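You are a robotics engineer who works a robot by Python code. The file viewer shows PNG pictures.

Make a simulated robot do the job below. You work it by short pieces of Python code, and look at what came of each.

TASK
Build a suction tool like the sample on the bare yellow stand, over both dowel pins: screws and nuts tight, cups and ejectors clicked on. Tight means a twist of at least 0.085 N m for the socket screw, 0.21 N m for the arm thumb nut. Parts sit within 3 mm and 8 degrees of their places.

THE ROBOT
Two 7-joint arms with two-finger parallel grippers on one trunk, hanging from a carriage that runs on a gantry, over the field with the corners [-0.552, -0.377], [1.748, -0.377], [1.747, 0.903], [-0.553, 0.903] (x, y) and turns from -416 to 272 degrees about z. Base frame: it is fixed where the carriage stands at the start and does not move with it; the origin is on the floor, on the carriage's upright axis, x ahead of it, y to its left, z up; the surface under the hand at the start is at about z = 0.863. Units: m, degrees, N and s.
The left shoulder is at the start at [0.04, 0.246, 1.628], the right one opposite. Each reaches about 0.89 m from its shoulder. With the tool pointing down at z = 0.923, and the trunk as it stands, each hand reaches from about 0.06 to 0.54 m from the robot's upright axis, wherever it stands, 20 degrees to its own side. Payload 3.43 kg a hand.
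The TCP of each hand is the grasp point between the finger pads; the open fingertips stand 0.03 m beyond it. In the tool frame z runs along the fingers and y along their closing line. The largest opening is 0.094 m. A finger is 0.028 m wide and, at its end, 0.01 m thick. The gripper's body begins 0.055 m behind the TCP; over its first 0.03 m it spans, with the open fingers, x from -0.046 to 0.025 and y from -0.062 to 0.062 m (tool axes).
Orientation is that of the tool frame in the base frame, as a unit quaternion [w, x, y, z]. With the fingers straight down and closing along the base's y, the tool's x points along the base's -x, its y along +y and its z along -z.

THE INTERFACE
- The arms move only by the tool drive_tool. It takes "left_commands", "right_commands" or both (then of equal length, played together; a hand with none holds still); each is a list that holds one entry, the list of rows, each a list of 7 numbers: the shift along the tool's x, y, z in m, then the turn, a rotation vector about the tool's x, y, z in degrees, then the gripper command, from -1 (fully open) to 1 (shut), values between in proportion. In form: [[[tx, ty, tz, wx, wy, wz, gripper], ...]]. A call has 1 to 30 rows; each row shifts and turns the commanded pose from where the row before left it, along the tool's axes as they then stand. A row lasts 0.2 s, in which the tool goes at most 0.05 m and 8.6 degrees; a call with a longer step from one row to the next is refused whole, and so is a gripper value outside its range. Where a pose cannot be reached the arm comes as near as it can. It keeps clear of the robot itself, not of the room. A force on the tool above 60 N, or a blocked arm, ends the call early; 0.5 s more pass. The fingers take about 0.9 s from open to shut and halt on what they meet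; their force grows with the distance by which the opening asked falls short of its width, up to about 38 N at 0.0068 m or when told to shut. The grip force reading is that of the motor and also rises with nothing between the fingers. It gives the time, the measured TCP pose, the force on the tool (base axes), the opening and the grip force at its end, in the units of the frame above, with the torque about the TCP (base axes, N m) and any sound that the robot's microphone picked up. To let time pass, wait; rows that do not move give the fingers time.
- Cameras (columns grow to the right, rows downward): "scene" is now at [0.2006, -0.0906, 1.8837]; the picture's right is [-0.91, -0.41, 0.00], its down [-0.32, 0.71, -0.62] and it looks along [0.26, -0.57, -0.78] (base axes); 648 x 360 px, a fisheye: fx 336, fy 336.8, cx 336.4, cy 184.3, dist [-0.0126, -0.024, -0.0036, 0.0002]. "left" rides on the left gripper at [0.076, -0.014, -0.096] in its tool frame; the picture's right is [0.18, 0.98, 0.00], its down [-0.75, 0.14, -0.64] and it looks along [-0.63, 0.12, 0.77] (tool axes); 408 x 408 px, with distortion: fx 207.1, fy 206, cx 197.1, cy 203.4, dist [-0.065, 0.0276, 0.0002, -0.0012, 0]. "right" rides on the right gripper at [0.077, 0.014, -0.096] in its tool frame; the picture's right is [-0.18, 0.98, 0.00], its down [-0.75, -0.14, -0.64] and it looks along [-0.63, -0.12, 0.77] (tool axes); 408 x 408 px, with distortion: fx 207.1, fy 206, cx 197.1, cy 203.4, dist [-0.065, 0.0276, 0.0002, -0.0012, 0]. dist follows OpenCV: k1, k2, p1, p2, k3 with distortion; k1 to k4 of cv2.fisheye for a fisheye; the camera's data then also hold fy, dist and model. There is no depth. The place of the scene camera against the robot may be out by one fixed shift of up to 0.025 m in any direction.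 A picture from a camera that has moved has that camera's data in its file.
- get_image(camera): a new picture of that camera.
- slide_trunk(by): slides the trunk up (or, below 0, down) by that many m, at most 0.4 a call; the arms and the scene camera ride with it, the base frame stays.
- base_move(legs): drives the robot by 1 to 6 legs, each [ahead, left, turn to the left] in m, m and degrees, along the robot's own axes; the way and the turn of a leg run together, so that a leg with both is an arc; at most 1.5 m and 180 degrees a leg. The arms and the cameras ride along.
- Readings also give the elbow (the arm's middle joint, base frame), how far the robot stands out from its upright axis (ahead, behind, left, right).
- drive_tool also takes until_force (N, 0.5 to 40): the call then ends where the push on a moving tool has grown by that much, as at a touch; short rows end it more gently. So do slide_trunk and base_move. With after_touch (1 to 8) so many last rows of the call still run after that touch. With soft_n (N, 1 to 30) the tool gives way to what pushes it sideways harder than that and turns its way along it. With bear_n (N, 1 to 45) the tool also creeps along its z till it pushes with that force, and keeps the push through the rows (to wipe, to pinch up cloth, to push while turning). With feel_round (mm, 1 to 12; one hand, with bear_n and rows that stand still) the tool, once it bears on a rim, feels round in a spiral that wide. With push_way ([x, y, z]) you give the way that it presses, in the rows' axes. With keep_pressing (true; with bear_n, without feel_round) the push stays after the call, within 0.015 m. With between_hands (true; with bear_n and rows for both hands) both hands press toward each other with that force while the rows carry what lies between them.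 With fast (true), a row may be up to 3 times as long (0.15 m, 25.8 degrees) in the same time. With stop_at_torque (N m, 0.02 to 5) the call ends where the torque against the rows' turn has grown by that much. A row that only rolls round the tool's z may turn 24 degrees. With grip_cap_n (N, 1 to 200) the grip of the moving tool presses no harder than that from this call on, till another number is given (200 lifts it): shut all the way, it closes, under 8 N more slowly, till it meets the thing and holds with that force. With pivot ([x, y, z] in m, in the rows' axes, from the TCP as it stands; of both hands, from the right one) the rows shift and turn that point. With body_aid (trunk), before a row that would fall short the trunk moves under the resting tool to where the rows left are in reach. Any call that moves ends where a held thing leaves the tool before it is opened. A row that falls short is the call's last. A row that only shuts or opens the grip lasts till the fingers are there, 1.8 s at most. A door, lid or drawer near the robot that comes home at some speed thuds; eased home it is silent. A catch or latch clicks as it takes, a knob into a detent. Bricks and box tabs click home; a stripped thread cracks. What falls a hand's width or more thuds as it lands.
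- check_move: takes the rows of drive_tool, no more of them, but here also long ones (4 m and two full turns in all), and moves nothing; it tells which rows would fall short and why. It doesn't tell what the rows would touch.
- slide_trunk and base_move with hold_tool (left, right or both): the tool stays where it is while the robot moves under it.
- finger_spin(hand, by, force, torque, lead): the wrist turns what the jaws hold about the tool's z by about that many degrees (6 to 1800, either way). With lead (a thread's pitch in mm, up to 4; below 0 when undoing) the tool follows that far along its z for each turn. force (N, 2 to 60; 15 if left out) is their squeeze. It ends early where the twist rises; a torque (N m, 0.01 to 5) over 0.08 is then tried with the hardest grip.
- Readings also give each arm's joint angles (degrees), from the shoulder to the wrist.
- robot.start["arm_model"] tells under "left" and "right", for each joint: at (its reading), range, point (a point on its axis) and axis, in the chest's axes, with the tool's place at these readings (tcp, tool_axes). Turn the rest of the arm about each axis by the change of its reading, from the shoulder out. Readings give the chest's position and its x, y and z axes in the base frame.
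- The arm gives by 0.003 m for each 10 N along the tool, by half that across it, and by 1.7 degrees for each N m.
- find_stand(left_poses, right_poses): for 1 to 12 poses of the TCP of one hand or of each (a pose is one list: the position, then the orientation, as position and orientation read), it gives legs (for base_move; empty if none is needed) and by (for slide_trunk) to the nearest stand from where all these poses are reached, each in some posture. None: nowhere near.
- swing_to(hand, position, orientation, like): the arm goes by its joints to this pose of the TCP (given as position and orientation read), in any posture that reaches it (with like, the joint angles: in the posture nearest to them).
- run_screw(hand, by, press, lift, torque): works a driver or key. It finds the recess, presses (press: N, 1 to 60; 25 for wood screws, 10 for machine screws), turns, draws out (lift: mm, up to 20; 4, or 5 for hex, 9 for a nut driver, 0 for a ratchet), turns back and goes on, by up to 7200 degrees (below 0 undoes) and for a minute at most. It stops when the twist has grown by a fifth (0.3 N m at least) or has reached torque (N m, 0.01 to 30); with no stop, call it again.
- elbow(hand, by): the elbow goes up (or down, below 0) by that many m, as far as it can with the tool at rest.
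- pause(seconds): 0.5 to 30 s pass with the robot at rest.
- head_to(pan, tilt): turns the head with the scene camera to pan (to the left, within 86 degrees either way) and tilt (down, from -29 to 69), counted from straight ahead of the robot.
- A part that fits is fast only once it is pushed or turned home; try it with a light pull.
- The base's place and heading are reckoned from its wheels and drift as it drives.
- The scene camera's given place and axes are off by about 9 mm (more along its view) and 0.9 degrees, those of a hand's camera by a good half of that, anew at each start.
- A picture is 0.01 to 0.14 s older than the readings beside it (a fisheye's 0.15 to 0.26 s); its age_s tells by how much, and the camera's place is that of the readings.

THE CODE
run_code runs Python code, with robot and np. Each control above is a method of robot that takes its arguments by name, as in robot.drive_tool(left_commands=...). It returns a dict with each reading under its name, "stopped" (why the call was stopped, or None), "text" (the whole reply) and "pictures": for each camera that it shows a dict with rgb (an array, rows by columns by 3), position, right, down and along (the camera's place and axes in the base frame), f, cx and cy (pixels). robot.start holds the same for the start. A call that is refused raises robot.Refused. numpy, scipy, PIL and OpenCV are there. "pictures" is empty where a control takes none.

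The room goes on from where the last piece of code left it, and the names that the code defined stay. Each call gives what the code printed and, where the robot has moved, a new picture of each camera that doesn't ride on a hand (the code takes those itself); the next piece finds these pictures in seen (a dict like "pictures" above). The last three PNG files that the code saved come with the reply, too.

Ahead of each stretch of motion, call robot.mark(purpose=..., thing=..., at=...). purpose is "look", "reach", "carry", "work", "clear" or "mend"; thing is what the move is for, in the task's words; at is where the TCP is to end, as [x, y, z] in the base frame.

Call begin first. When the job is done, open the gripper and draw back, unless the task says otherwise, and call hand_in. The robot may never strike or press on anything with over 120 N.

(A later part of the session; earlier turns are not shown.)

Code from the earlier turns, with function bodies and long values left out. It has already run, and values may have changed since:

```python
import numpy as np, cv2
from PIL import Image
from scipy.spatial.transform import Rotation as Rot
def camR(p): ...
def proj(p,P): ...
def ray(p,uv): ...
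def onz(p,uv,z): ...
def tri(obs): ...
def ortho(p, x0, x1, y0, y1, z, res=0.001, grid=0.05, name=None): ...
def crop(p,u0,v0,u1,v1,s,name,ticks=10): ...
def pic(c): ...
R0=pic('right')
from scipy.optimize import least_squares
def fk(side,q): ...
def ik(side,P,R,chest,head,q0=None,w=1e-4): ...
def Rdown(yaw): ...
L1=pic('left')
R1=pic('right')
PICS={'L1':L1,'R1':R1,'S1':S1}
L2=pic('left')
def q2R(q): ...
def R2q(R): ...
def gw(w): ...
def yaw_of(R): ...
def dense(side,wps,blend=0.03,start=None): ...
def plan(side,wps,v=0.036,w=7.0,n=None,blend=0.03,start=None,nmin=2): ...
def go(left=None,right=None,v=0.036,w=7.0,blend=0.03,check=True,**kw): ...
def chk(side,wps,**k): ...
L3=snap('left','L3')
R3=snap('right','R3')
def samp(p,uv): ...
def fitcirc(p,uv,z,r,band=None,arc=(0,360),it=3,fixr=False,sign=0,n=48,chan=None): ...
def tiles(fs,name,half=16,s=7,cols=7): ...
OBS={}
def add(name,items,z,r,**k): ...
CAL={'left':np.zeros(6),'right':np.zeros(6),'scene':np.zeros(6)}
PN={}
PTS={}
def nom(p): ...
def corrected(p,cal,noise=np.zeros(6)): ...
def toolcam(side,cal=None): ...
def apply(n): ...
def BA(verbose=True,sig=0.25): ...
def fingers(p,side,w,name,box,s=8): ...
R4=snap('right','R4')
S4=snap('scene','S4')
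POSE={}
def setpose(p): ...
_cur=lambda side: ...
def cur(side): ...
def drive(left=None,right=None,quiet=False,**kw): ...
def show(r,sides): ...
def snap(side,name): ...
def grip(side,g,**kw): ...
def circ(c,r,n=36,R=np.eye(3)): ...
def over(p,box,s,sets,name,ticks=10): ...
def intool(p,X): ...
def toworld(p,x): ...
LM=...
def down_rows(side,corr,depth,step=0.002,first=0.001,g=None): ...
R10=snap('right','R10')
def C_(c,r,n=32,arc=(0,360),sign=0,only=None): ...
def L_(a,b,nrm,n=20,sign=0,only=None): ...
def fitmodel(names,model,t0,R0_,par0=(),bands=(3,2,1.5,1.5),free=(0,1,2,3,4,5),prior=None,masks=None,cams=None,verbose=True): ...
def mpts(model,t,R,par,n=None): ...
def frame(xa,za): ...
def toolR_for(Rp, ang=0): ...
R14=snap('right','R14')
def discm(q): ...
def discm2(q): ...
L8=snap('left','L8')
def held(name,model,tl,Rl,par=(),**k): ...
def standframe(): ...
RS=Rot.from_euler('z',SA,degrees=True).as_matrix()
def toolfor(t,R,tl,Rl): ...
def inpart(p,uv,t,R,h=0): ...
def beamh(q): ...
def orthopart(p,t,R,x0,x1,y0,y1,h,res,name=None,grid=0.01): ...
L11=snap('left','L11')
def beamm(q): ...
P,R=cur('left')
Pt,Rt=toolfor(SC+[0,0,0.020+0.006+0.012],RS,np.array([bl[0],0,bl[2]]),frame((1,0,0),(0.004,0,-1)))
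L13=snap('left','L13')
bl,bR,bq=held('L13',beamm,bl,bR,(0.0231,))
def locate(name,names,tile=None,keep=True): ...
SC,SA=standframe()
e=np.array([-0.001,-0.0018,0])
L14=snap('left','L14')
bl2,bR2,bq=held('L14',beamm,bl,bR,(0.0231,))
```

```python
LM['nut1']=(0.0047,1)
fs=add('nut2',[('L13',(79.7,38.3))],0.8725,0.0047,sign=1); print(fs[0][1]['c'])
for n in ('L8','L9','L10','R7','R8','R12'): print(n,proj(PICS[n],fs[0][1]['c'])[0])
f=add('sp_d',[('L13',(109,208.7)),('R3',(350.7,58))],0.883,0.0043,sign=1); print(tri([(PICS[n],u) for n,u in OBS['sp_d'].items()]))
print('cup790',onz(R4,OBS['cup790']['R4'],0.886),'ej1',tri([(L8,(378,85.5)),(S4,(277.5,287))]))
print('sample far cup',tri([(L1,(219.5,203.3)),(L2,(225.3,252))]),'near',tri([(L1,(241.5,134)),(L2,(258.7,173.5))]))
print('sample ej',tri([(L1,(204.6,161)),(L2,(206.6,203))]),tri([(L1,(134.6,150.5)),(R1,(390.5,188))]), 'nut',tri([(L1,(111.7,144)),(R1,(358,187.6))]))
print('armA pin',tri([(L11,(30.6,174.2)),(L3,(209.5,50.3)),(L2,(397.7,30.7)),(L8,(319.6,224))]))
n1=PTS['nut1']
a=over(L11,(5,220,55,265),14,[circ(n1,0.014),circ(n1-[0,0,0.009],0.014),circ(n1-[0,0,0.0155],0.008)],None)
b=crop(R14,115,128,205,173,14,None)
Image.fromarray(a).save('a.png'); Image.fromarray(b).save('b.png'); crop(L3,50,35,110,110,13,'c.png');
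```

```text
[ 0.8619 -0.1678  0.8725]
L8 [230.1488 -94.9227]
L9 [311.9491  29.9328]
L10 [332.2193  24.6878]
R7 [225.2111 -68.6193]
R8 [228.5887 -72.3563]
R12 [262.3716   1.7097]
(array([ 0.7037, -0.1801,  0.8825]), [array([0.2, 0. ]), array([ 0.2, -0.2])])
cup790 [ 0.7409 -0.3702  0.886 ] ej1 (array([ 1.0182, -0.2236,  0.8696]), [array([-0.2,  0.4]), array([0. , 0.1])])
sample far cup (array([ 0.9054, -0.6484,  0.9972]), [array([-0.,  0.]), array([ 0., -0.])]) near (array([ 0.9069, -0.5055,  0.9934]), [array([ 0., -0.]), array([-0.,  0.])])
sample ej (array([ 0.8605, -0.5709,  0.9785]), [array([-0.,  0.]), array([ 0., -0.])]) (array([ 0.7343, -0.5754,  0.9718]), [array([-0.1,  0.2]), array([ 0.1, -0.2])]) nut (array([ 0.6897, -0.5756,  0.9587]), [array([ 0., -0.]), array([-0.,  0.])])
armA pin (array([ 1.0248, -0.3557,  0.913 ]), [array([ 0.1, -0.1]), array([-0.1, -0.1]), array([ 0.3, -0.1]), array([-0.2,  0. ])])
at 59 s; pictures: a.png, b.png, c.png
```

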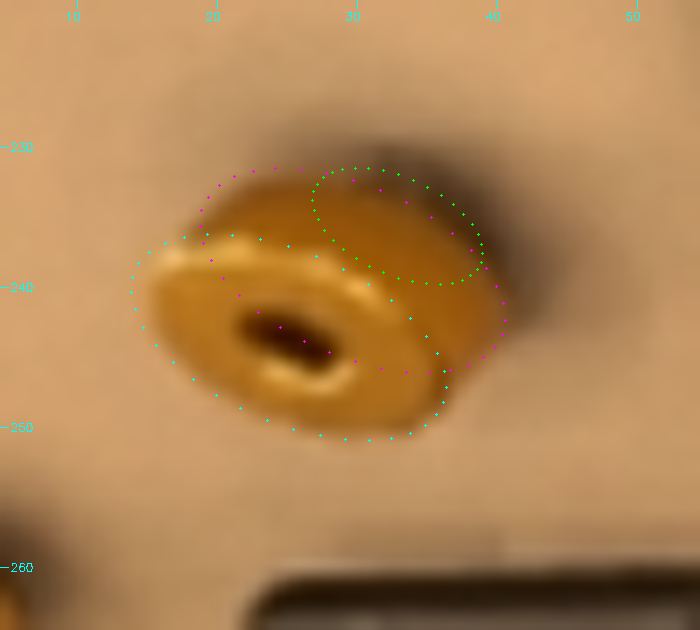

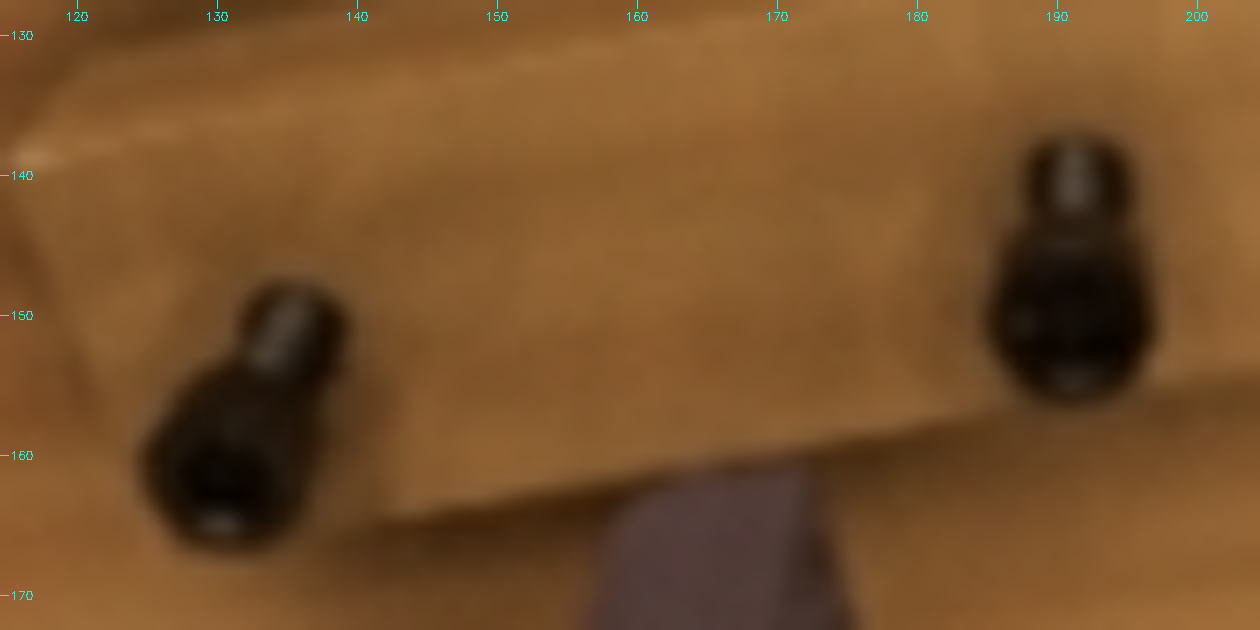

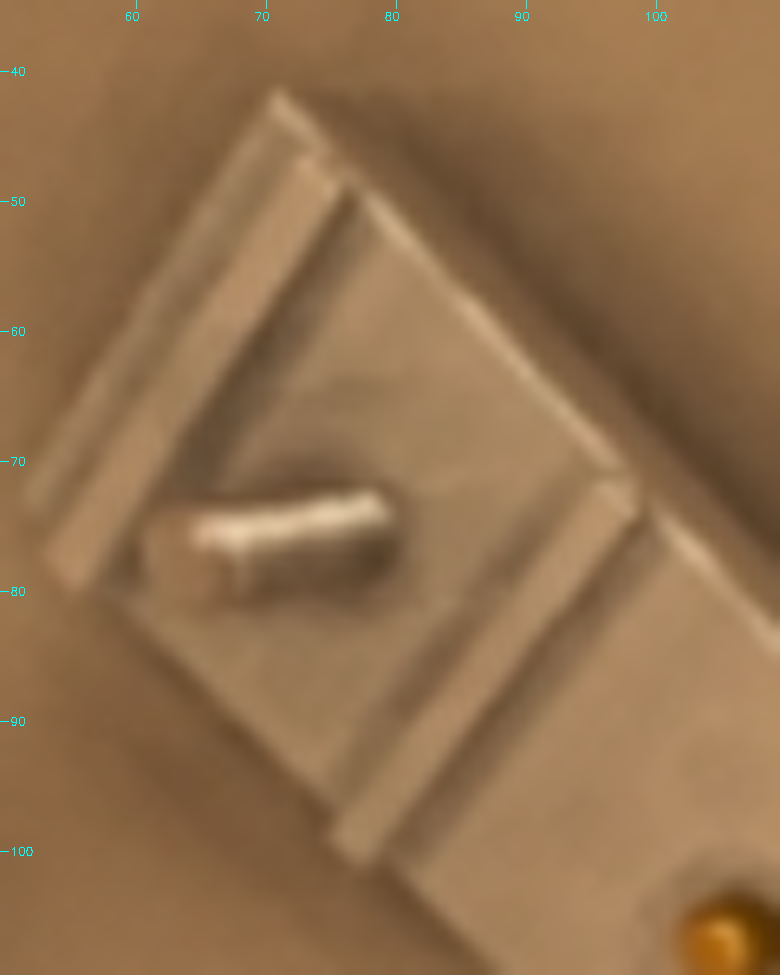

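```python
for z in (0.89,0.895,0.90):
    f=fitcirc(R14,(191.2,151),z,0.005,sign=1,arc=(160,380)); print(z,f['c'],f['r'])
def Rtilt(yaw,th):   # lean the hand toward its camera side by th
    return Rdown(yaw)@Rot.from_euler('y',-th,degrees=True).as_matrix()
Rn=Rtilt(-90,42); print(Rn)
n1=PTS['nut1']; F=np.array([n1[0],n1[1]+0.001,0.860])-0.014*Rn[:,0]; Pn=F-0.03*Rn[:,2]; print(Pn)
s1=fitcirc(R14,(191.2,151),0.897,0.005,sign=1,arc=(160,380))['c']
P,R=cur('left')
robot.mark(purpose="clear",thing="beam",at=[P[0],P[1],0.985])
grip('left',gw(0.06),quiet=True); POSE['left']=(P,R); setpose(R14)
robot.mark(purpose="reach",thing="thumb nut under the beam (left hand) and socket screw (right hand)",at=list(map(float,Pn)))
go(left=[((P[0],P[1],0.99),Rdown(-174)),((0.86,-0.19,0.99),Rtilt(-115,20),gw(0.046)),(Pn-0.07*Rn[:,2],Rn,gw(0.044))],right=[((s1[0],s1[1],0.94),Rdown(-90),gw(0.022))],blend=0.02,w=8)
L15=snap('left','L15'); R15=snap('right','R15')
over(L15,(0,0,408,300),3.6,[circ(n1,0.014),circ(n1,0.0047)],'l.png',20); over(R15,(110,110,240,200),10,[circ(s1,0.005)],'r.png');
```

```text
0.89 [ 0.4368 -0.2131  0.89  ] 0.005093603714535089
0.895 [ 0.4374 -0.2108  0.895 ] 0.004937974505976776
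0.9 [ 0.4379 -0.2085  0.9   ] 0.00478235416408074
[[-0.      1.      0.    ]
 [ 0.7431  0.     -0.6691]
 [-0.6691  0.     -0.7431]]
[ 0.9073 -0.2396  0.8917]
t=63.9 left P [0.9069, -0.191, 0.9397] yaw -89.8 z-axis [-0.003 -0.67  -0.742] F [-0.1, 0.0, 1.3] T [0.0, 0.01, -0.02] w 0.0448 gf 0.1 q [13.9, 18.3, -106.5, 94.0, 82.9, -57.7, 28.3]
t=63.9 right P [0.4379, -0.2107, 0.9387] yaw -90.0 z-axis [-0.004 -0.001 -1.   ] F [-0.7, -0.8, 0.6] T [-0.04, -0.01, 0.03] w 0.0225 gf 0.0 q [-12.3, -8.9, 37.0, 102.9, -4.6, -87.4, -34.2]
L15 pose [ 0.9074 -0.1918  0.9399] yaw -89.77 z [-0.002  -0.6696 -0.7427]
R15 pose [ 0.4374 -0.2101  0.9391] yaw -89.92 z [-0.0055 -0.0023 -1.    ]
at 64 s; pictures: scene, l.png, r.png
```

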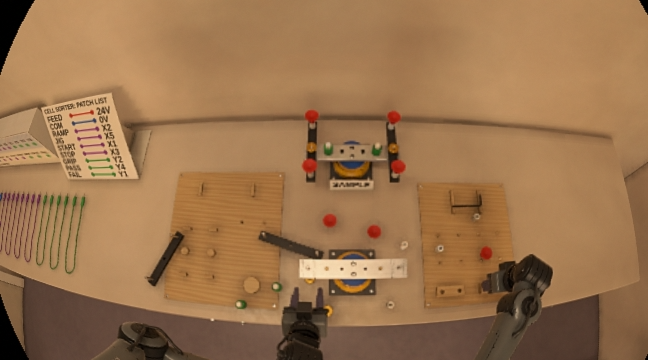

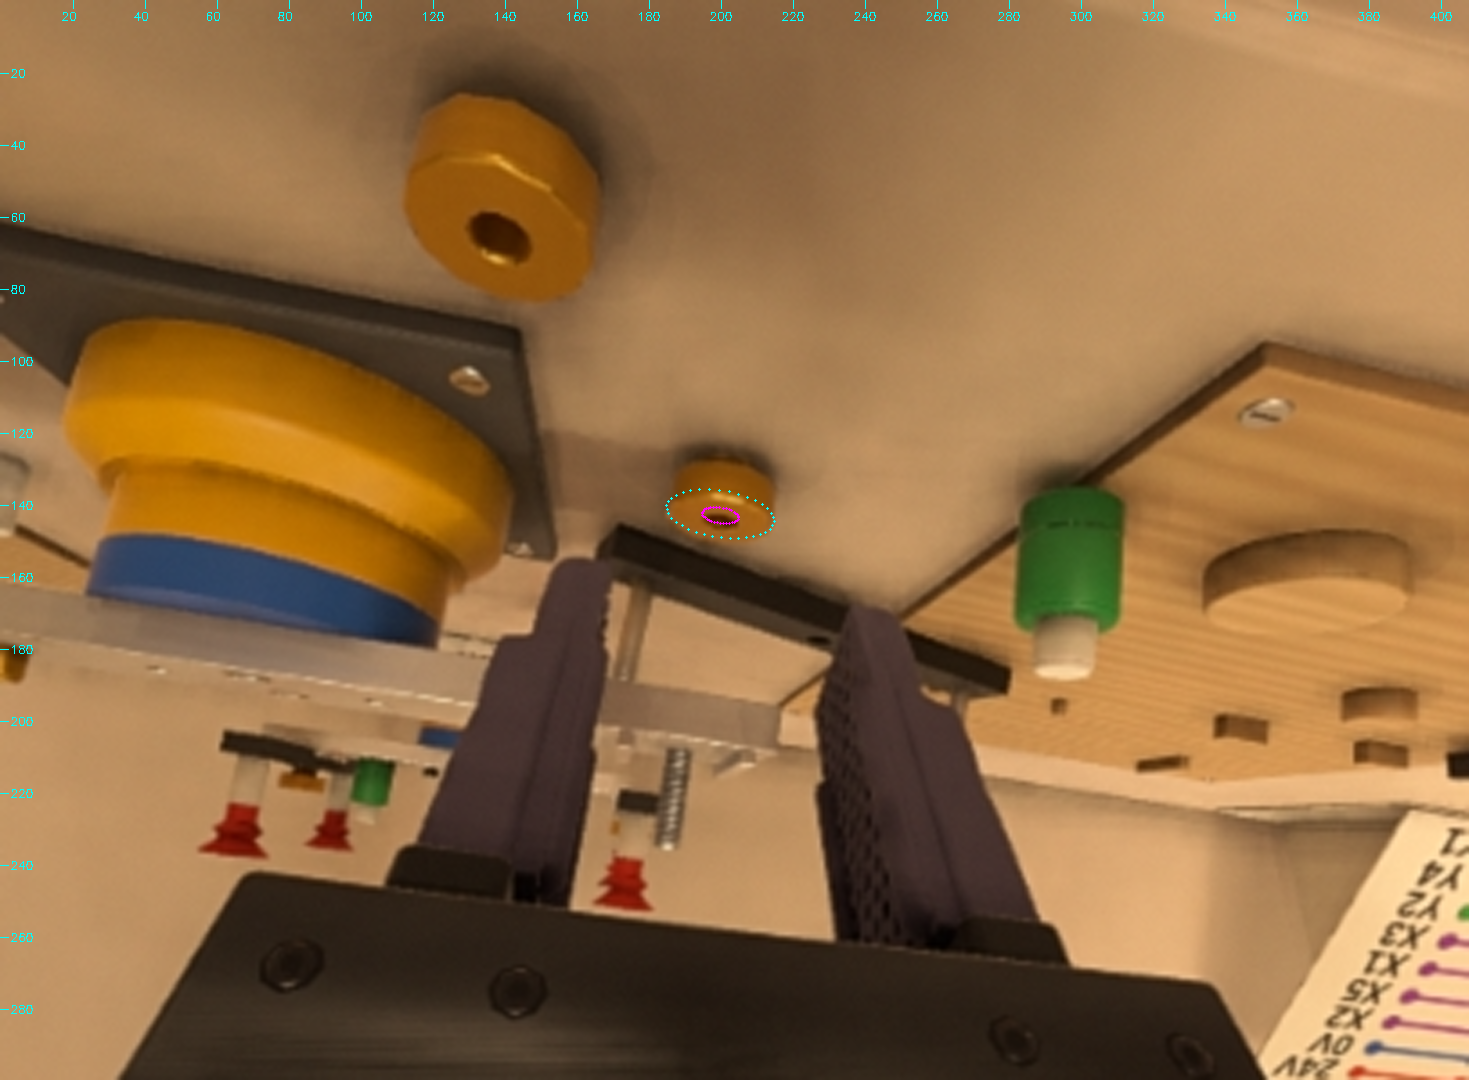

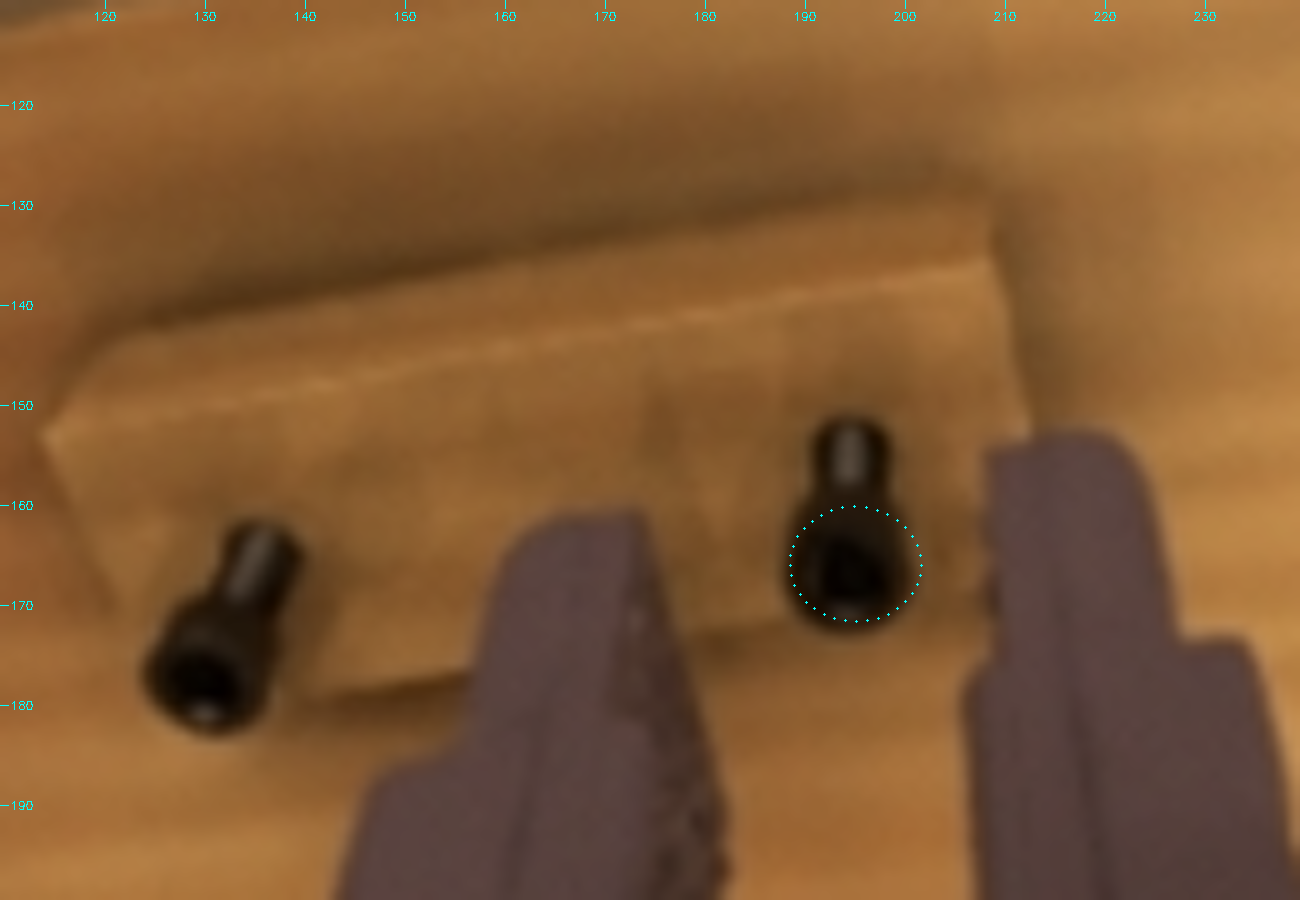

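```python
fs=add('nut2',[('L15',(138.7,65.7))],0.8725,0.0045,sign=1)+add('nut1',[('L15',(200,143))],0.8725,0.0045,sign=1)+add('st_b4',[('L15',(130.3,105))],0.8655,0.004,sign=-1)
fs+=add('bs4',[('L15',(351.5,114))],0.863,0.004,sign=-1)
tiles(fs,'t.png')
BA(verbose=['nut1','nut2','st_b4']); setpose(L15)
n1=PTS['nut1']; F=np.array([n1[0],n1[1]+0.001,0.8605])-0.014*Rn[:,0]; Pn=F-0.03*Rn[:,2]
print(chk('left',[(Pn,Rn),(Pn+[0,0.04,0.022],Rn),((0.86,-0.165,0.918),Rn),((0.798,-0.1573,0.91),Rn),((0.798,-0.1573,0.892),Rn)]))
robot.mark(purpose="reach",thing="thumb nut under the beam",at=list(map(float,Pn)))
go(left=[(Pn-0.045*Rn[:,2],Rn),(Pn-0.02*Rn[:,2],Rn)],v=0.015,quiet=True)
L16=snap('left','L16'); locate('L16',['nut1','st_b4'])
over(L16,(100,80,300,260),6,[circ(n1,0.014),circ(n1,0.0047),circ(n1-[0,0,0.012],0.014)],'l.png');
```

```text
left [-0.8 -4.  -1.6] [0.09 0.24 0.28] +- [0.4 0.5 0.5] [0.14 0.11 0.07]
right [ 2.   0.5 -2.6] [-0.41 -0.02  0.01] +- [0.4 0.4 0.6] [0.12 0.1  0.07]
scene [0. 0. 0.] [0. 0. 0.] +- [20. 20. 20.] [0.69 0.69 0.69]
st_b4 [ 0.8473 -0.2177  0.867 ] [0.3 0.3 0.6] {'L8': 0.15, 'R7': 0.09, 'R8': 0.15, 'L9': 0.03, 'L10': 0.13, 'L13': 0.13, 'L14': 0.04, 'L15': 0.09}
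nut1 [ 0.9072 -0.2499  0.8733] [0.4 0.4 0.6] {'L8': 0.07, 'L11': 0.12, 'L15': 0.06}
nut2 [ 0.8618 -0.1672  0.8732] [0.3 0.4 0.6] {'L13': 0.04, 'L15': 0.03}
{'R2': [0.5, 0.1, 0.3], 'R3': [-0.2, 0.2, -0.0], 'R4': [-0.1, 0.8, 0.5], 'R5': [0.4, -0.1, 0.2], 'R6': [0.4, -0.2, -0.1], 'R7': [-0.4, 0.3, -0.2], 'R8': [0.2, 0.2, 0.4], 'R9': [0.9, -0.4, -0.3]}
every row is in reach
L16 pose [ 0.9068 -0.2267  0.9073] yaw -89.70 z [ 0.0051 -0.6726 -0.7399]
L16 located [ 0.9072 -0.2265  0.9068] z [ 0.0053 -0.6724 -0.7402] yaw -89.68 with ['nut1'] res 0.02 shift [ 0.4  0.2 -0.5]
at 65 s; pictures: scene, t.png, l.png
```

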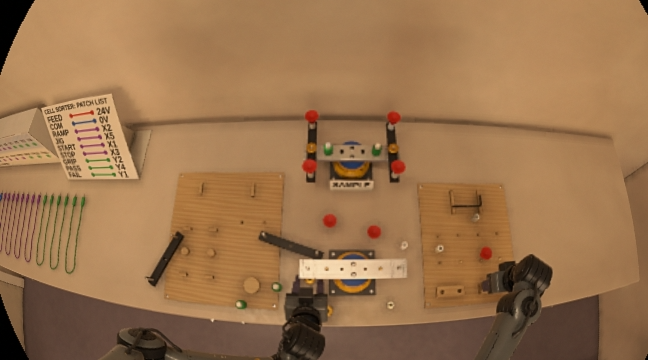

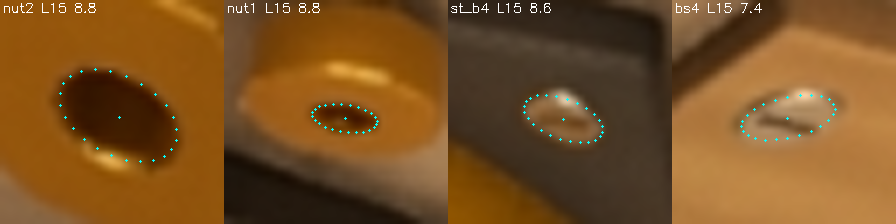

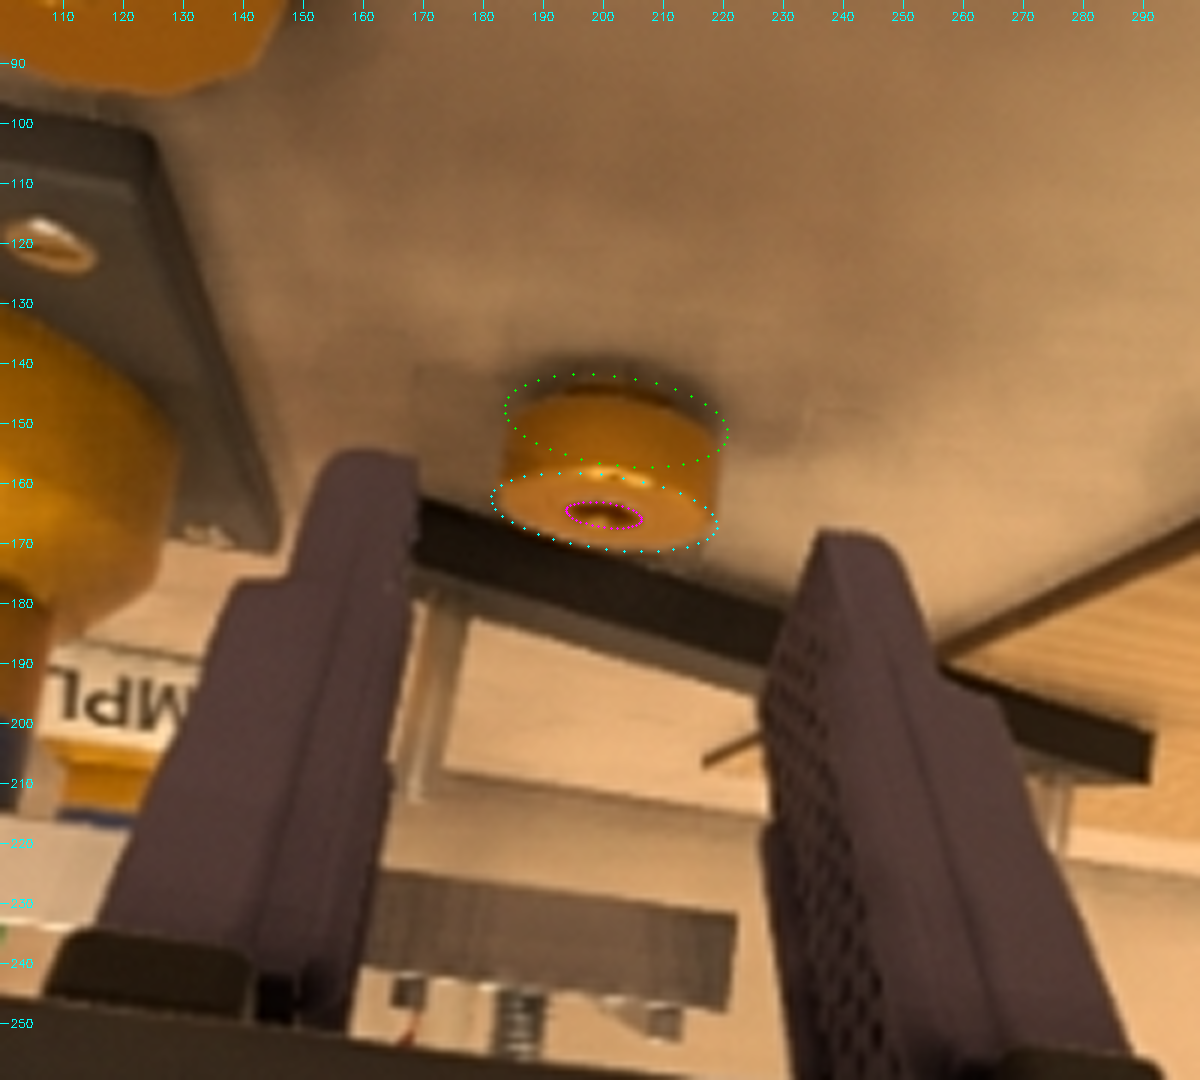

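```python
Pn2=Pn-0.0015*Rn[:,2]
r=go(left=[(Pn2,Rn)],v=0.005,until_force=3)
grip('left',1.0)
L17=snap('left','L17'); P,R=cur('left')
crop(L17,120,100,290,260,5,'l.png')
N1=np.array([0.798,-0.168]); off=P[:2]-n1[:2]
dest=np.r_[N1+off,P[2]]
robot.mark(purpose="carry",thing="thumb nut out from under the beam",at=list(map(float,dest)))
go(left=[(P+[0,0.012,0.010],R),(P+[-0.005,0.07,0.028],R),(dest+[0.02,0,0.028],R),(dest+[0,0,0.005],R)],v=0.022,blend=0.02)
L18=snap('left','L18'); crop(L18,0,0,408,300,3,'l2.png',20);
```

```text
t=66.8 left P [0.9063, -0.2371, 0.8946] yaw -90.3 z-axis [-0.008 -0.665 -0.747] F [0.0, -0.5, 0.4] T [-0.01, -0.01, 0.01] w 0.0448 gf 0.0 q [12.4, 18.9, -96.1, 85.1, 60.4, -53.5, 42.9]
t=67.7 left P [0.9062, -0.2372, 0.8945] yaw -90.2 z-axis [-0.006 -0.666 -0.746] F [-0.7, -0.3, -0.1] T [0.0, 0.03, 0.03] w 0.0261 gf 37.6 q [12.3, 18.9, -96.1, 85.1, 60.4, -53.5, 42.9]
L17 pose [ 0.9066 -0.2382  0.8946] yaw -90.23 z [-0.0056 -0.6638 -0.7479]
t=70.1 left P [0.7973, -0.1555, 0.8985] yaw -90.2 z-axis [-0.006 -0.666 -0.746] F [-0.4, 1.1, -0.2] T [0.01, 0.0, -0.02] w 0.0261 gf 38.3 q [-5.3, -1.2, -85.8, 71.3, 71.0, -39.4, 23.3]
L18 pose [ 0.7972 -0.1545  0.8999] yaw -90.22 z [-0.0065 -0.6652 -0.7466]
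at 70 s; pictures: scene, l.png, l2.png
```

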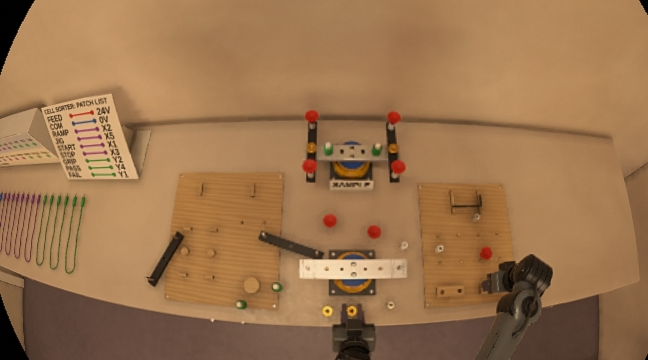

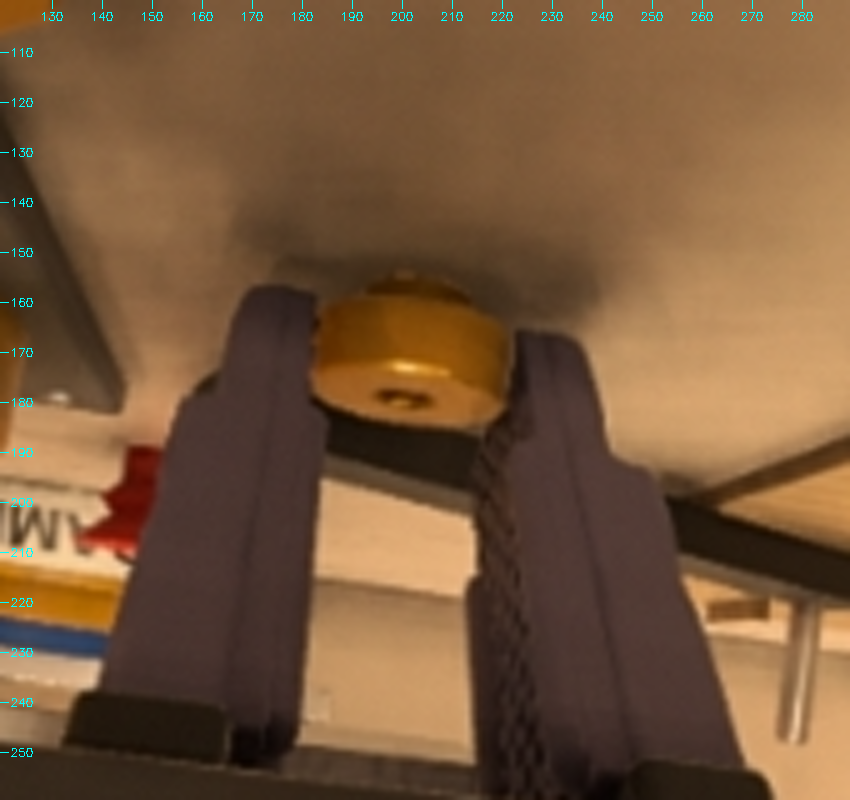

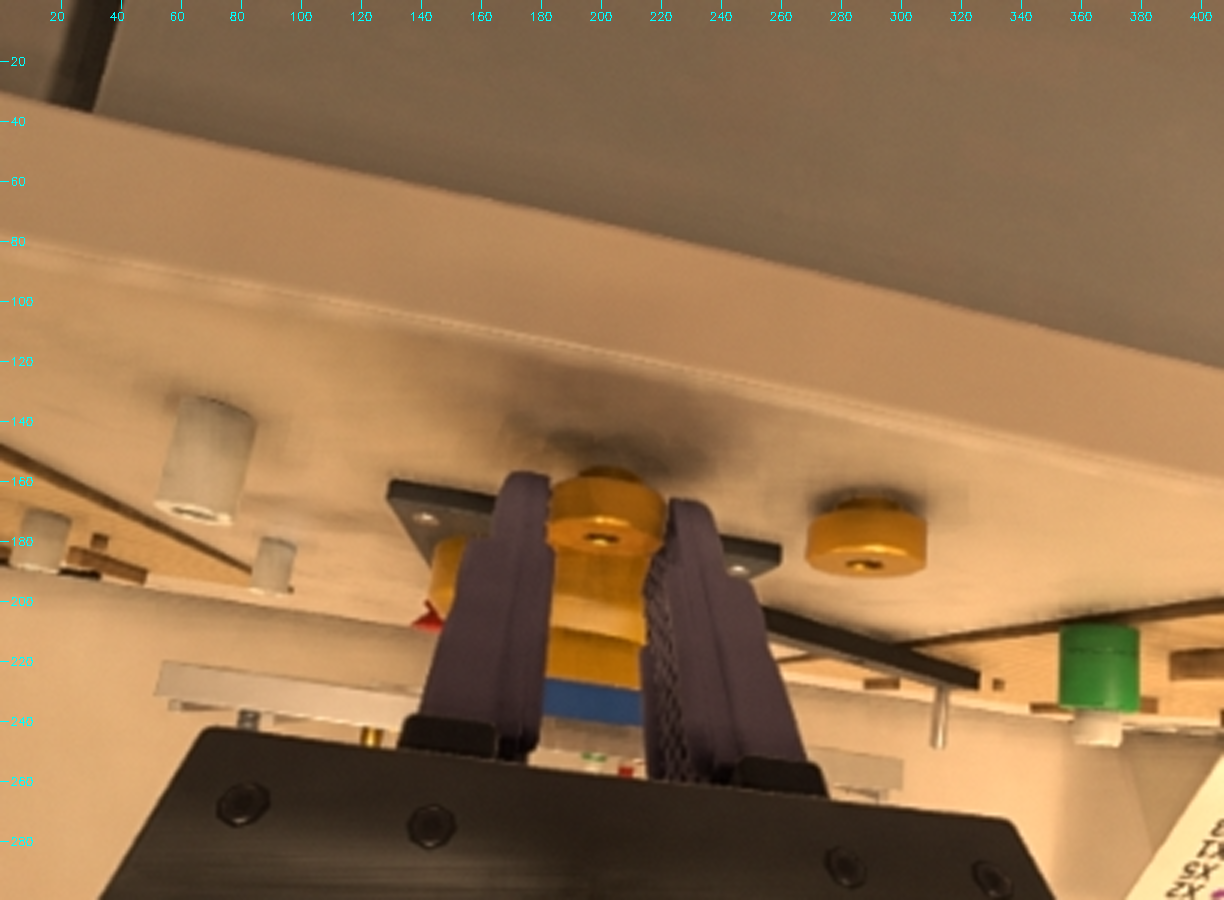

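```python
r=drive(left=down_rows('left',(0,0),0.008,step=0.002,first=0.002),until_force=3)
P,R=cur('left')
robot.mark(purpose="clear",thing="thumb nut",at=list(map(float,P-0.05*R[:,2])))
grip('left',gw(0.044))
L19=snap('left','L19'); crop(L19,120,100,330,260,5,'l.png')
def vheight(p,uv0,z0,uv1):
    A=onz(p,uv0,z0); zs=np.linspace(z0-0.06,z0+0.06,1201); d=np.linalg.norm(proj(p,np.c_[np.full(1201,A[0]),np.full(1201,A[1]),zs])-uv1,axis=1)
    return A,zs[d.argmin()],d.min()
print(vheight(R15,(208.3,129.5),0.864,(208.8,135.7)),vheight(R15,(120.5,144),0.864,(113.8,152.8)))
print(tri([(R14,(115.3,138.6)),(R15,(113.8,152.8))]),tri([(R14,(278,121.7)),(R10,proj(R10,onz(R14,(278,121.7),0.877))[0])]))
print(tri([(R14,(338,111.7)),(R3,(199,7.5)),(R4,(16.7,124.4))]))
def screwm(q): return [C_((0,0,0),0.005,20,(180,360),1),C_((0,0,-0.006),0.005,8,(-10,40),1),C_((0,0,-0.006),0.005,8,(140,190),1),C_((0,0,-q[0]),q[1],16,(0,180),1)]
for s0 in (s1,onz(R15,(129.8,177.3),0.897)):
    t,R_,q=fitmodel(['R14','R15'],screwm,s0,np.eye(3),(0.02,0.0032),free=(0,1,2),bands=(2,1.5,1.2))
```

```text
t=71.4 left P [0.7979, -0.1562, 0.8928] yaw -90.2 z-axis [-0.006 -0.666 -0.746] F [-0.3, 0.3, 0.5] T [0.03, -0.01, -0.05] w 0.0261 gf 37.9 q [-5.4, -1.4, -85.5, 70.3, 70.1, -38.9, 24.3]
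  stopped: stopped in row 4 (left hand): the force on the tool changed by as much as was asked; the commanded pose now lies on the row's line, as far along as the tool got | ["stopped in row 4 (left hand): the force on the tool changed by as much as was asked; the commanded pose now lies on the row's line, as far along as the tool got"]
t=72.2 left P [0.798, -0.1562, 0.8927] yaw -90.2 z-axis [-0.006 -0.666 -0.746] F [-0.3, 0.5, 0.4] T [0.0, 0.03, 0.02] w 0.0441 gf 0.1 q [-5.4, -1.4, -85.5, 70.3, 70.1, -38.9, 24.3]
L19 pose [ 0.7991 -0.156   0.8949] yaw -90.25 z [-0.0064 -0.6655 -0.7464]
(array([ 0.4513, -0.1955,  0.864 ]), np.float64(0.8778), np.float64(0.17145177393831726)) (array([ 0.3728, -0.1939,  0.864 ]), np.float64(0.8819), np.float64(0.36394407972082976))
(array([ 0.3807, -0.188 ,  0.8967]), [array([-0.3, -0.1]), array([0.4, 0.1])]) (array([ 0.4693, -0.1852,  0.9762]), [array([-29.6,  45.3]), array([0., 0.])])
(array([ 0.5636, -0.2064,  0.8766]), [array([-0.1,  0.5]), array([-0.2,  0.1]), array([-0.4, -0.7])])
fit t [ 0.4379 -0.2073  0.9027] x-axis [1. 0. 0.] z-axis [0. 0. 1.] ang 0.00 par [0.0202 0.0033] rms 0.44 sd [0.14 0.56 1.03 0.54 0.16]
fit t [ 0.3882 -0.2063  0.9046] x-axis [1. 0. 0.] z-axis [0. 0. 1.] ang 0.00 par [0.0189 0.0036] rms 0.36 sd [0.47 0.53 0.98 0.27 0.1 ]
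at 72 s; pictures: scene, l.png
```

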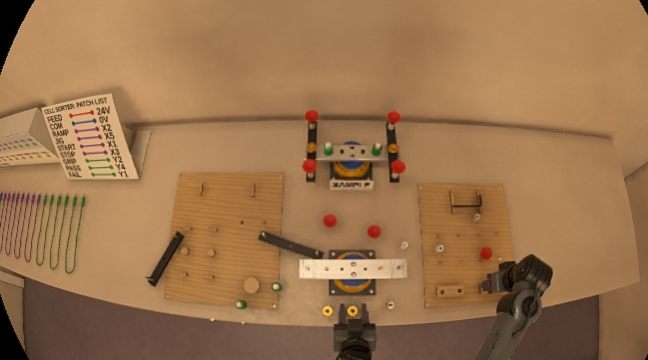

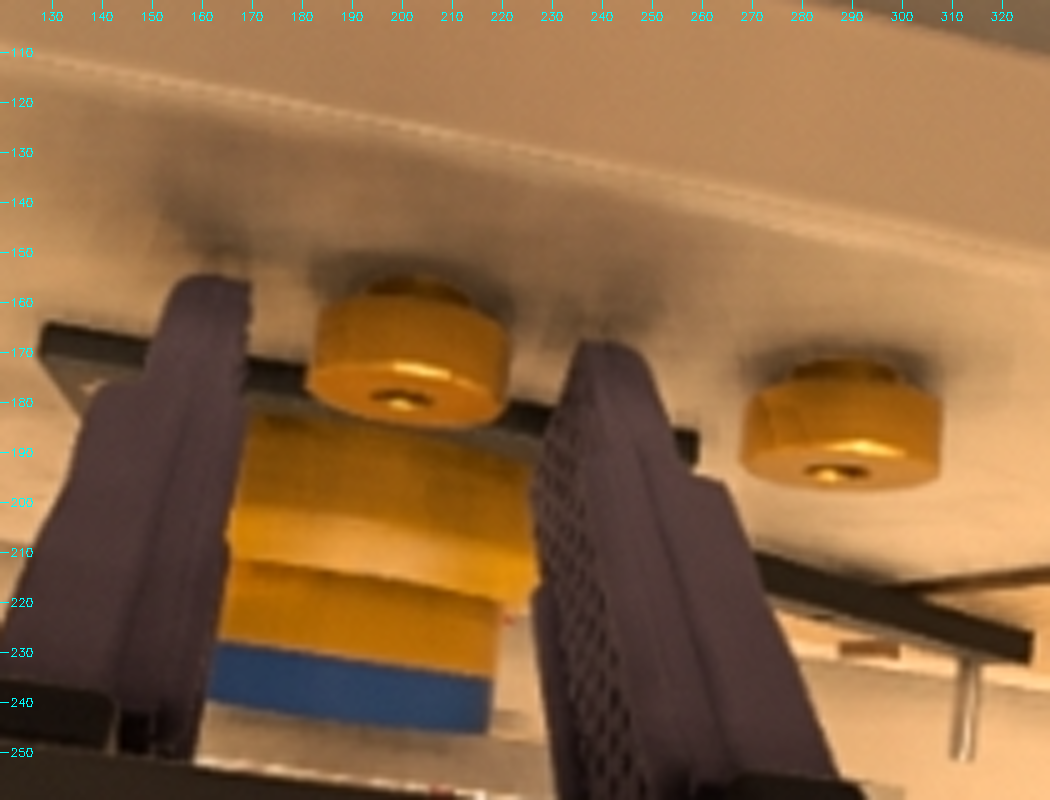

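```python
fs=add('blkh1',[('R14',(338,111.7)),('R3',(199,7.5)),('R4',(16.7,124.4)),('R15',proj(R15,(0.5636,-0.2064,0.8766))[0])],0.8766,0.0055,sign=1)
c2=onz(R14,(278,121.7),0.8766)
fs+=add('blkh2',[('R14',(278,121.7)),('R15',proj(R15,c2)[0])],0.8766,0.0055,sign=1)
cb=onz(R14,(387,59),0.864)
fs+=add('bs5',[('R14',(387,59)),('R4',(14.5,61.7)),('R15',proj(R15,cb)[0])],0.864,0.004,chan=(1,0,-1),fixr=True)
fs+=add('sp_b',[('R14',(322,220))],0.889,0.0043,sign=1)+add('sp_c',[('R14',(401.5,213))],0.883,0.0043,sign=1)
c3=onz(R14,(61.5,149.5),0.888)
fs+=add('cup350',[('R14',(61.5,149.5)),('R15',proj(R15,c3)[0])],0.888,0.0177,chan=(-.5,1,.5),arc=(110,330))
tiles(fs,'t.png',half=20,s=6,cols=6)
OBS['blkh1'].pop('R3'); OBS['st_b4'].pop('L15'); OBS.pop('nut1')
BA(verbose=['blkh1','blkh2','bs5','cup350','sp_b']); setpose(R15)
SCR=[]
for s0 in ((0.4379,-0.2073,0.9027),(0.3882,-0.2063,0.9046)):
    t,R_,q=fitmodel(['R14','R15'],screwm,np.array(s0),np.eye(3),(0.02,0.0033),free=(0,1,2),bands=(1.5,1.2)); SCR.append(t)
over(R15,(110,140,210,190),14,mpts(screwm,SCR[0],np.eye(3),q)+mpts(screwm,SCR[1],np.eye(3),q),'r.png');
```

```text
left [-0.9 -3.9 -1.2] [0.03 0.23 0.24] +- [0.4 0.5 0.6] [0.15 0.12 0.08]
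right [ 2.   0.4 -2.4] [-0.4  -0.    0.01] +- [0.3 0.4 0.6] [0.12 0.09 0.06]
scene [ 0. -0. -0.] [ 0.  0. -0.] +- [20. 20. 20.] [0.69 0.69 0.69]
sp_b [ 0.5655 -0.3216  0.8903] [0.3 0.4 0.7] {'R1': 0.05, 'R3': 0.16, 'R4': 0.08, 'R5': 0.08, 'R6': 0.11, 'R7': 0.14, 'R10': 0.11, 'R11': 0.1, 'R14': 0.06}
blkh1 [ 0.563  -0.2065  0.8767] [0.4 0.4 0.7] {'R14': 0.09, 'R4': 0.07, 'R15': 0.06}
blkh2 [ 0.5129 -0.2063  0.8774] [1.7 2.1 5. ] {'R14': 0.04, 'R15': 0.04}
bs5 [ 0.5978 -0.1766  0.8646] [0.4 0.4 0.7] {'R14': 0.1, 'R4': 0.04, 'R15': 0.09}
cup350 [ 0.3304 -0.1909  0.894 ] [5.4 2.5 6.6] {'R14': 0.02, 'R15': 0.02}
{'R2': [0.4, 0.2, 0.3], 'R3': [-0.3, 0.2, 0.0], 'R4': [-0.1, 0.8, 0.5], 'R5': [0.4, -0.0, 0.2], 'R6': [0.3, -0.1, -0.1], 'R7': [-0.4, 0.4, -0.3], 'R8': [0.2, 0.2, 0.3], 'R9': [0.9, -0.4, -0.4]}
fit t [ 0.4376 -0.2092  0.8996] x-axis [1. 0. 0.] z-axis [0. 0. 1.] ang 0.00 par [0.0208 0.0034] rms 0.39 sd [0.13 0.57 1.04 0.43 0.1 ]
fit t [ 0.3874 -0.2076  0.9026] x-axis [1. 0. 0.] z-axis [0. 0. 1.] ang 0.00 par [0.0193 0.0037] rms 0.28 sd [0.46 0.53 0.97 0.26 0.1 ]
at 72 s; pictures: t.png, r.png
```

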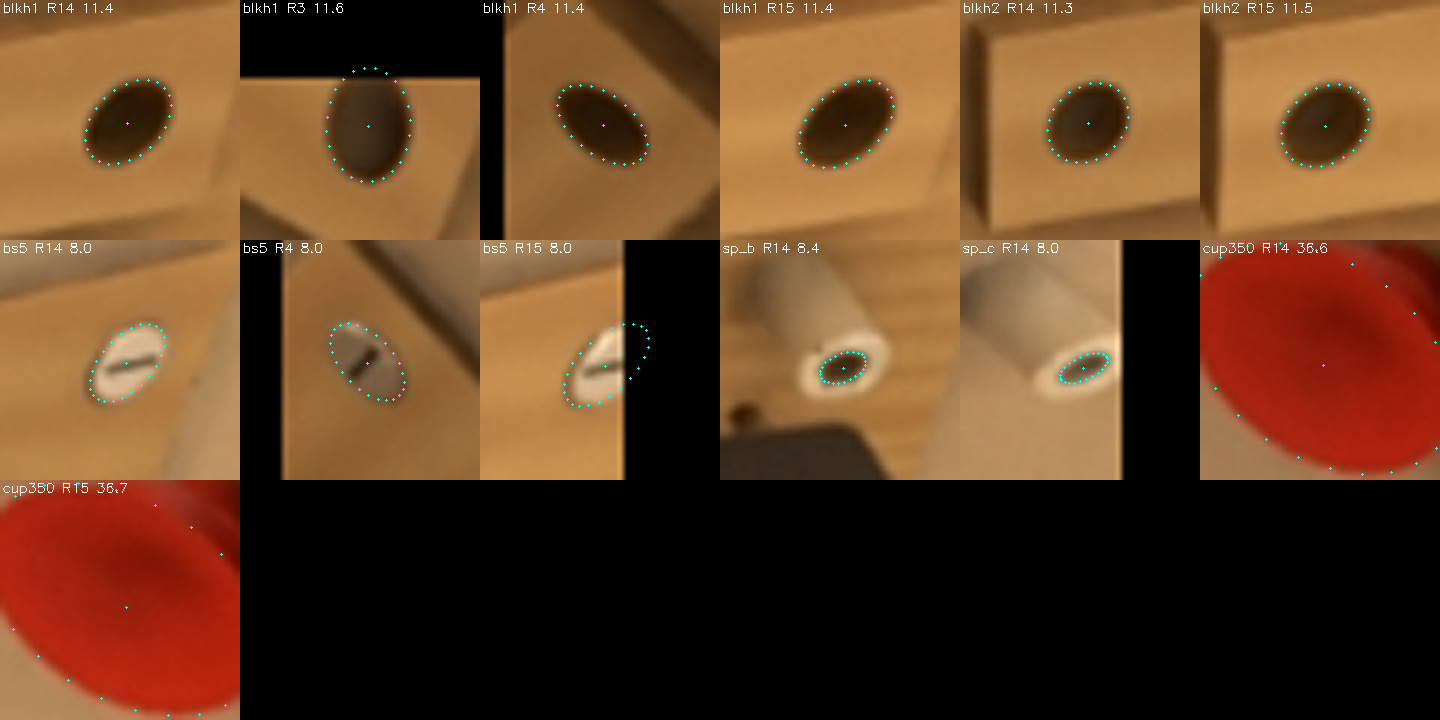

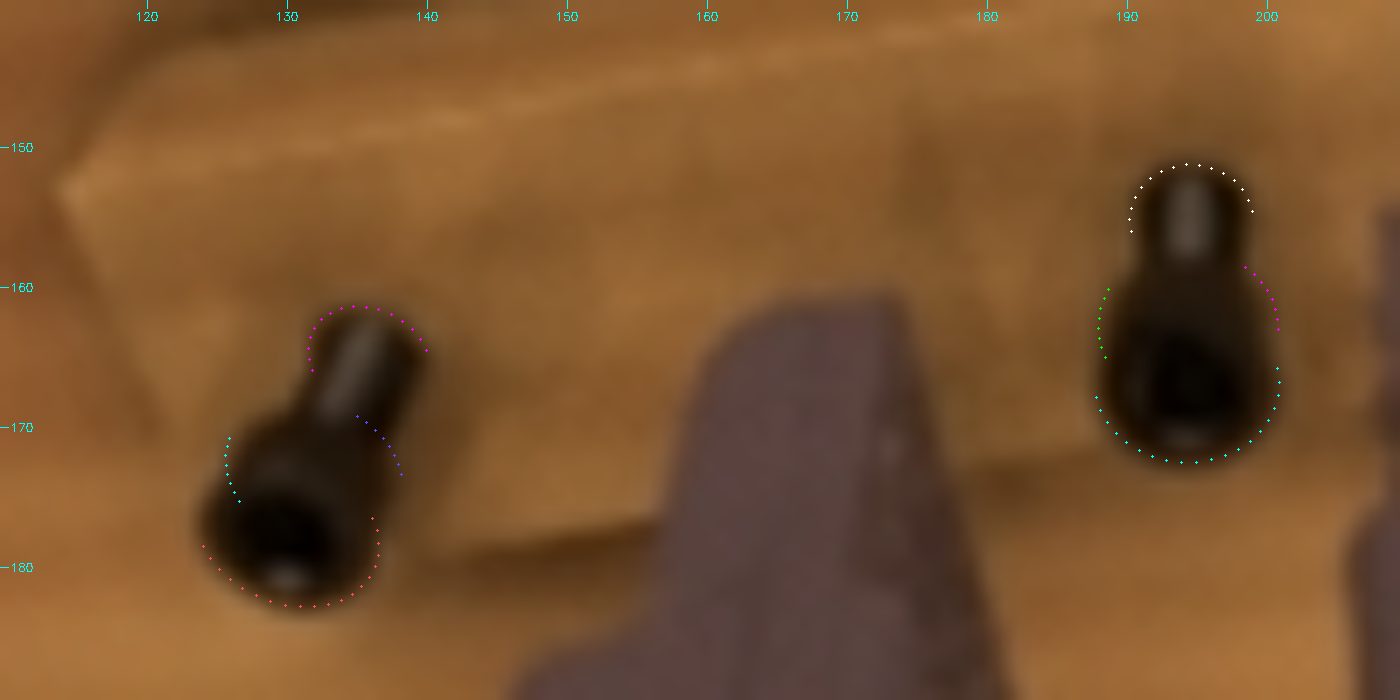

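```python
def pnp(p,XU):
    X=np.array([x for x,_ in XU]); U=np.array([u for _,u in XU]); t0=p['position'].copy(); Rc=camR(p)
    def mk(z):
        q={k:p[k] for k in ('f','fy','cx','cy','dist','model','rgb')}; R=Rc@Rot.from_rotvec(z[3:]).as_matrix()
        q.update(position=t0+z[:3],right=R[0],down=R[1],along=R[2]); return q
    s=least_squares(lambda z:(proj(mk(z),X)-U).ravel(),np.zeros(6),x_scale=1e-2); print('pnp res',np.round(s.fun,1)); return mk(s.x)
g=lambda u:np.array(u)/2.5-0.3
XU=[(PTS['blkh1'],g((809,324))),(PTS['blkh2'],g((823,252))),(PTS['bs5'],g((835,356))),(PTS['sp_a'],g((514,204))),(PTS['pin2'],g((613,387))),(PTS['sp_c'],g((637,464))),(PTS['sp_b'],g((656,360))),(PTS['bs1'],g((427,421)))]
Q0=pnp(R0,XU)
XU2=[(PTS[k],fitcirc(Q0,proj(Q0,PTS[k])[0],PTS[k][2],rr,sign=sg)['uv']) for k,rr,sg in (('blkh1',.0057,1),('blkh2',.0057,1),('sp_a',.0043,1),('pin2',.0037,-1),('sp_c',.0043,1),('peg2',.0025,-1),('peg3',.0025,-1))]
Q0=pnp(Q0,XU2); PICS['Q0']=Q0
def screwm2(q): return [C_((0,0,0),0.005,20,(180,360),1,('R14','R15')),C_((0,0,-q[0]),q[1],16,(0,180),1,('R14','R15')),C_((0,0,0),0.005,20,(-10,170),1,('Q0',)),C_((0,0,-q[0]),q[1],16,(170,350),1,('Q0',))]
t,R_,q=fitmodel(['R14','R15','Q0'],screwm2,np.array((0.4379,-0.2065,0.904)),np.eye(3),(0.02,0.0034),free=(0,1,2),bands=(2,1.5,1.2)); PICS.pop('Q0')
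over(Q0,(325,25,375,70),18,mpts(screwm2,t,R_,q,'Q0'),'q.png'); s1=t
```

```text
pnp res [ 0.3 -0.   0.2 -0.3 -0.5 -0.   0.2  0.3 -0.3 -0.1  0.3  0.5 -0.1 -0.  -0.1 -0.3]
pnp res [-0.1 -0.   0.2  0.   0.2  0.1 -0.1  0.   0.   0.1 -0.1  0.1 -0.2 -0.2]
fit t [ 0.4382 -0.2066  0.9036] x-axis [1. 0. 0.] z-axis [0. 0. 1.] ang 0.00 par [0.019  0.0033] rms 0.34 sd [0.06 0.1  0.19 0.34 0.08]
at 72 s; pictures: q.png
```

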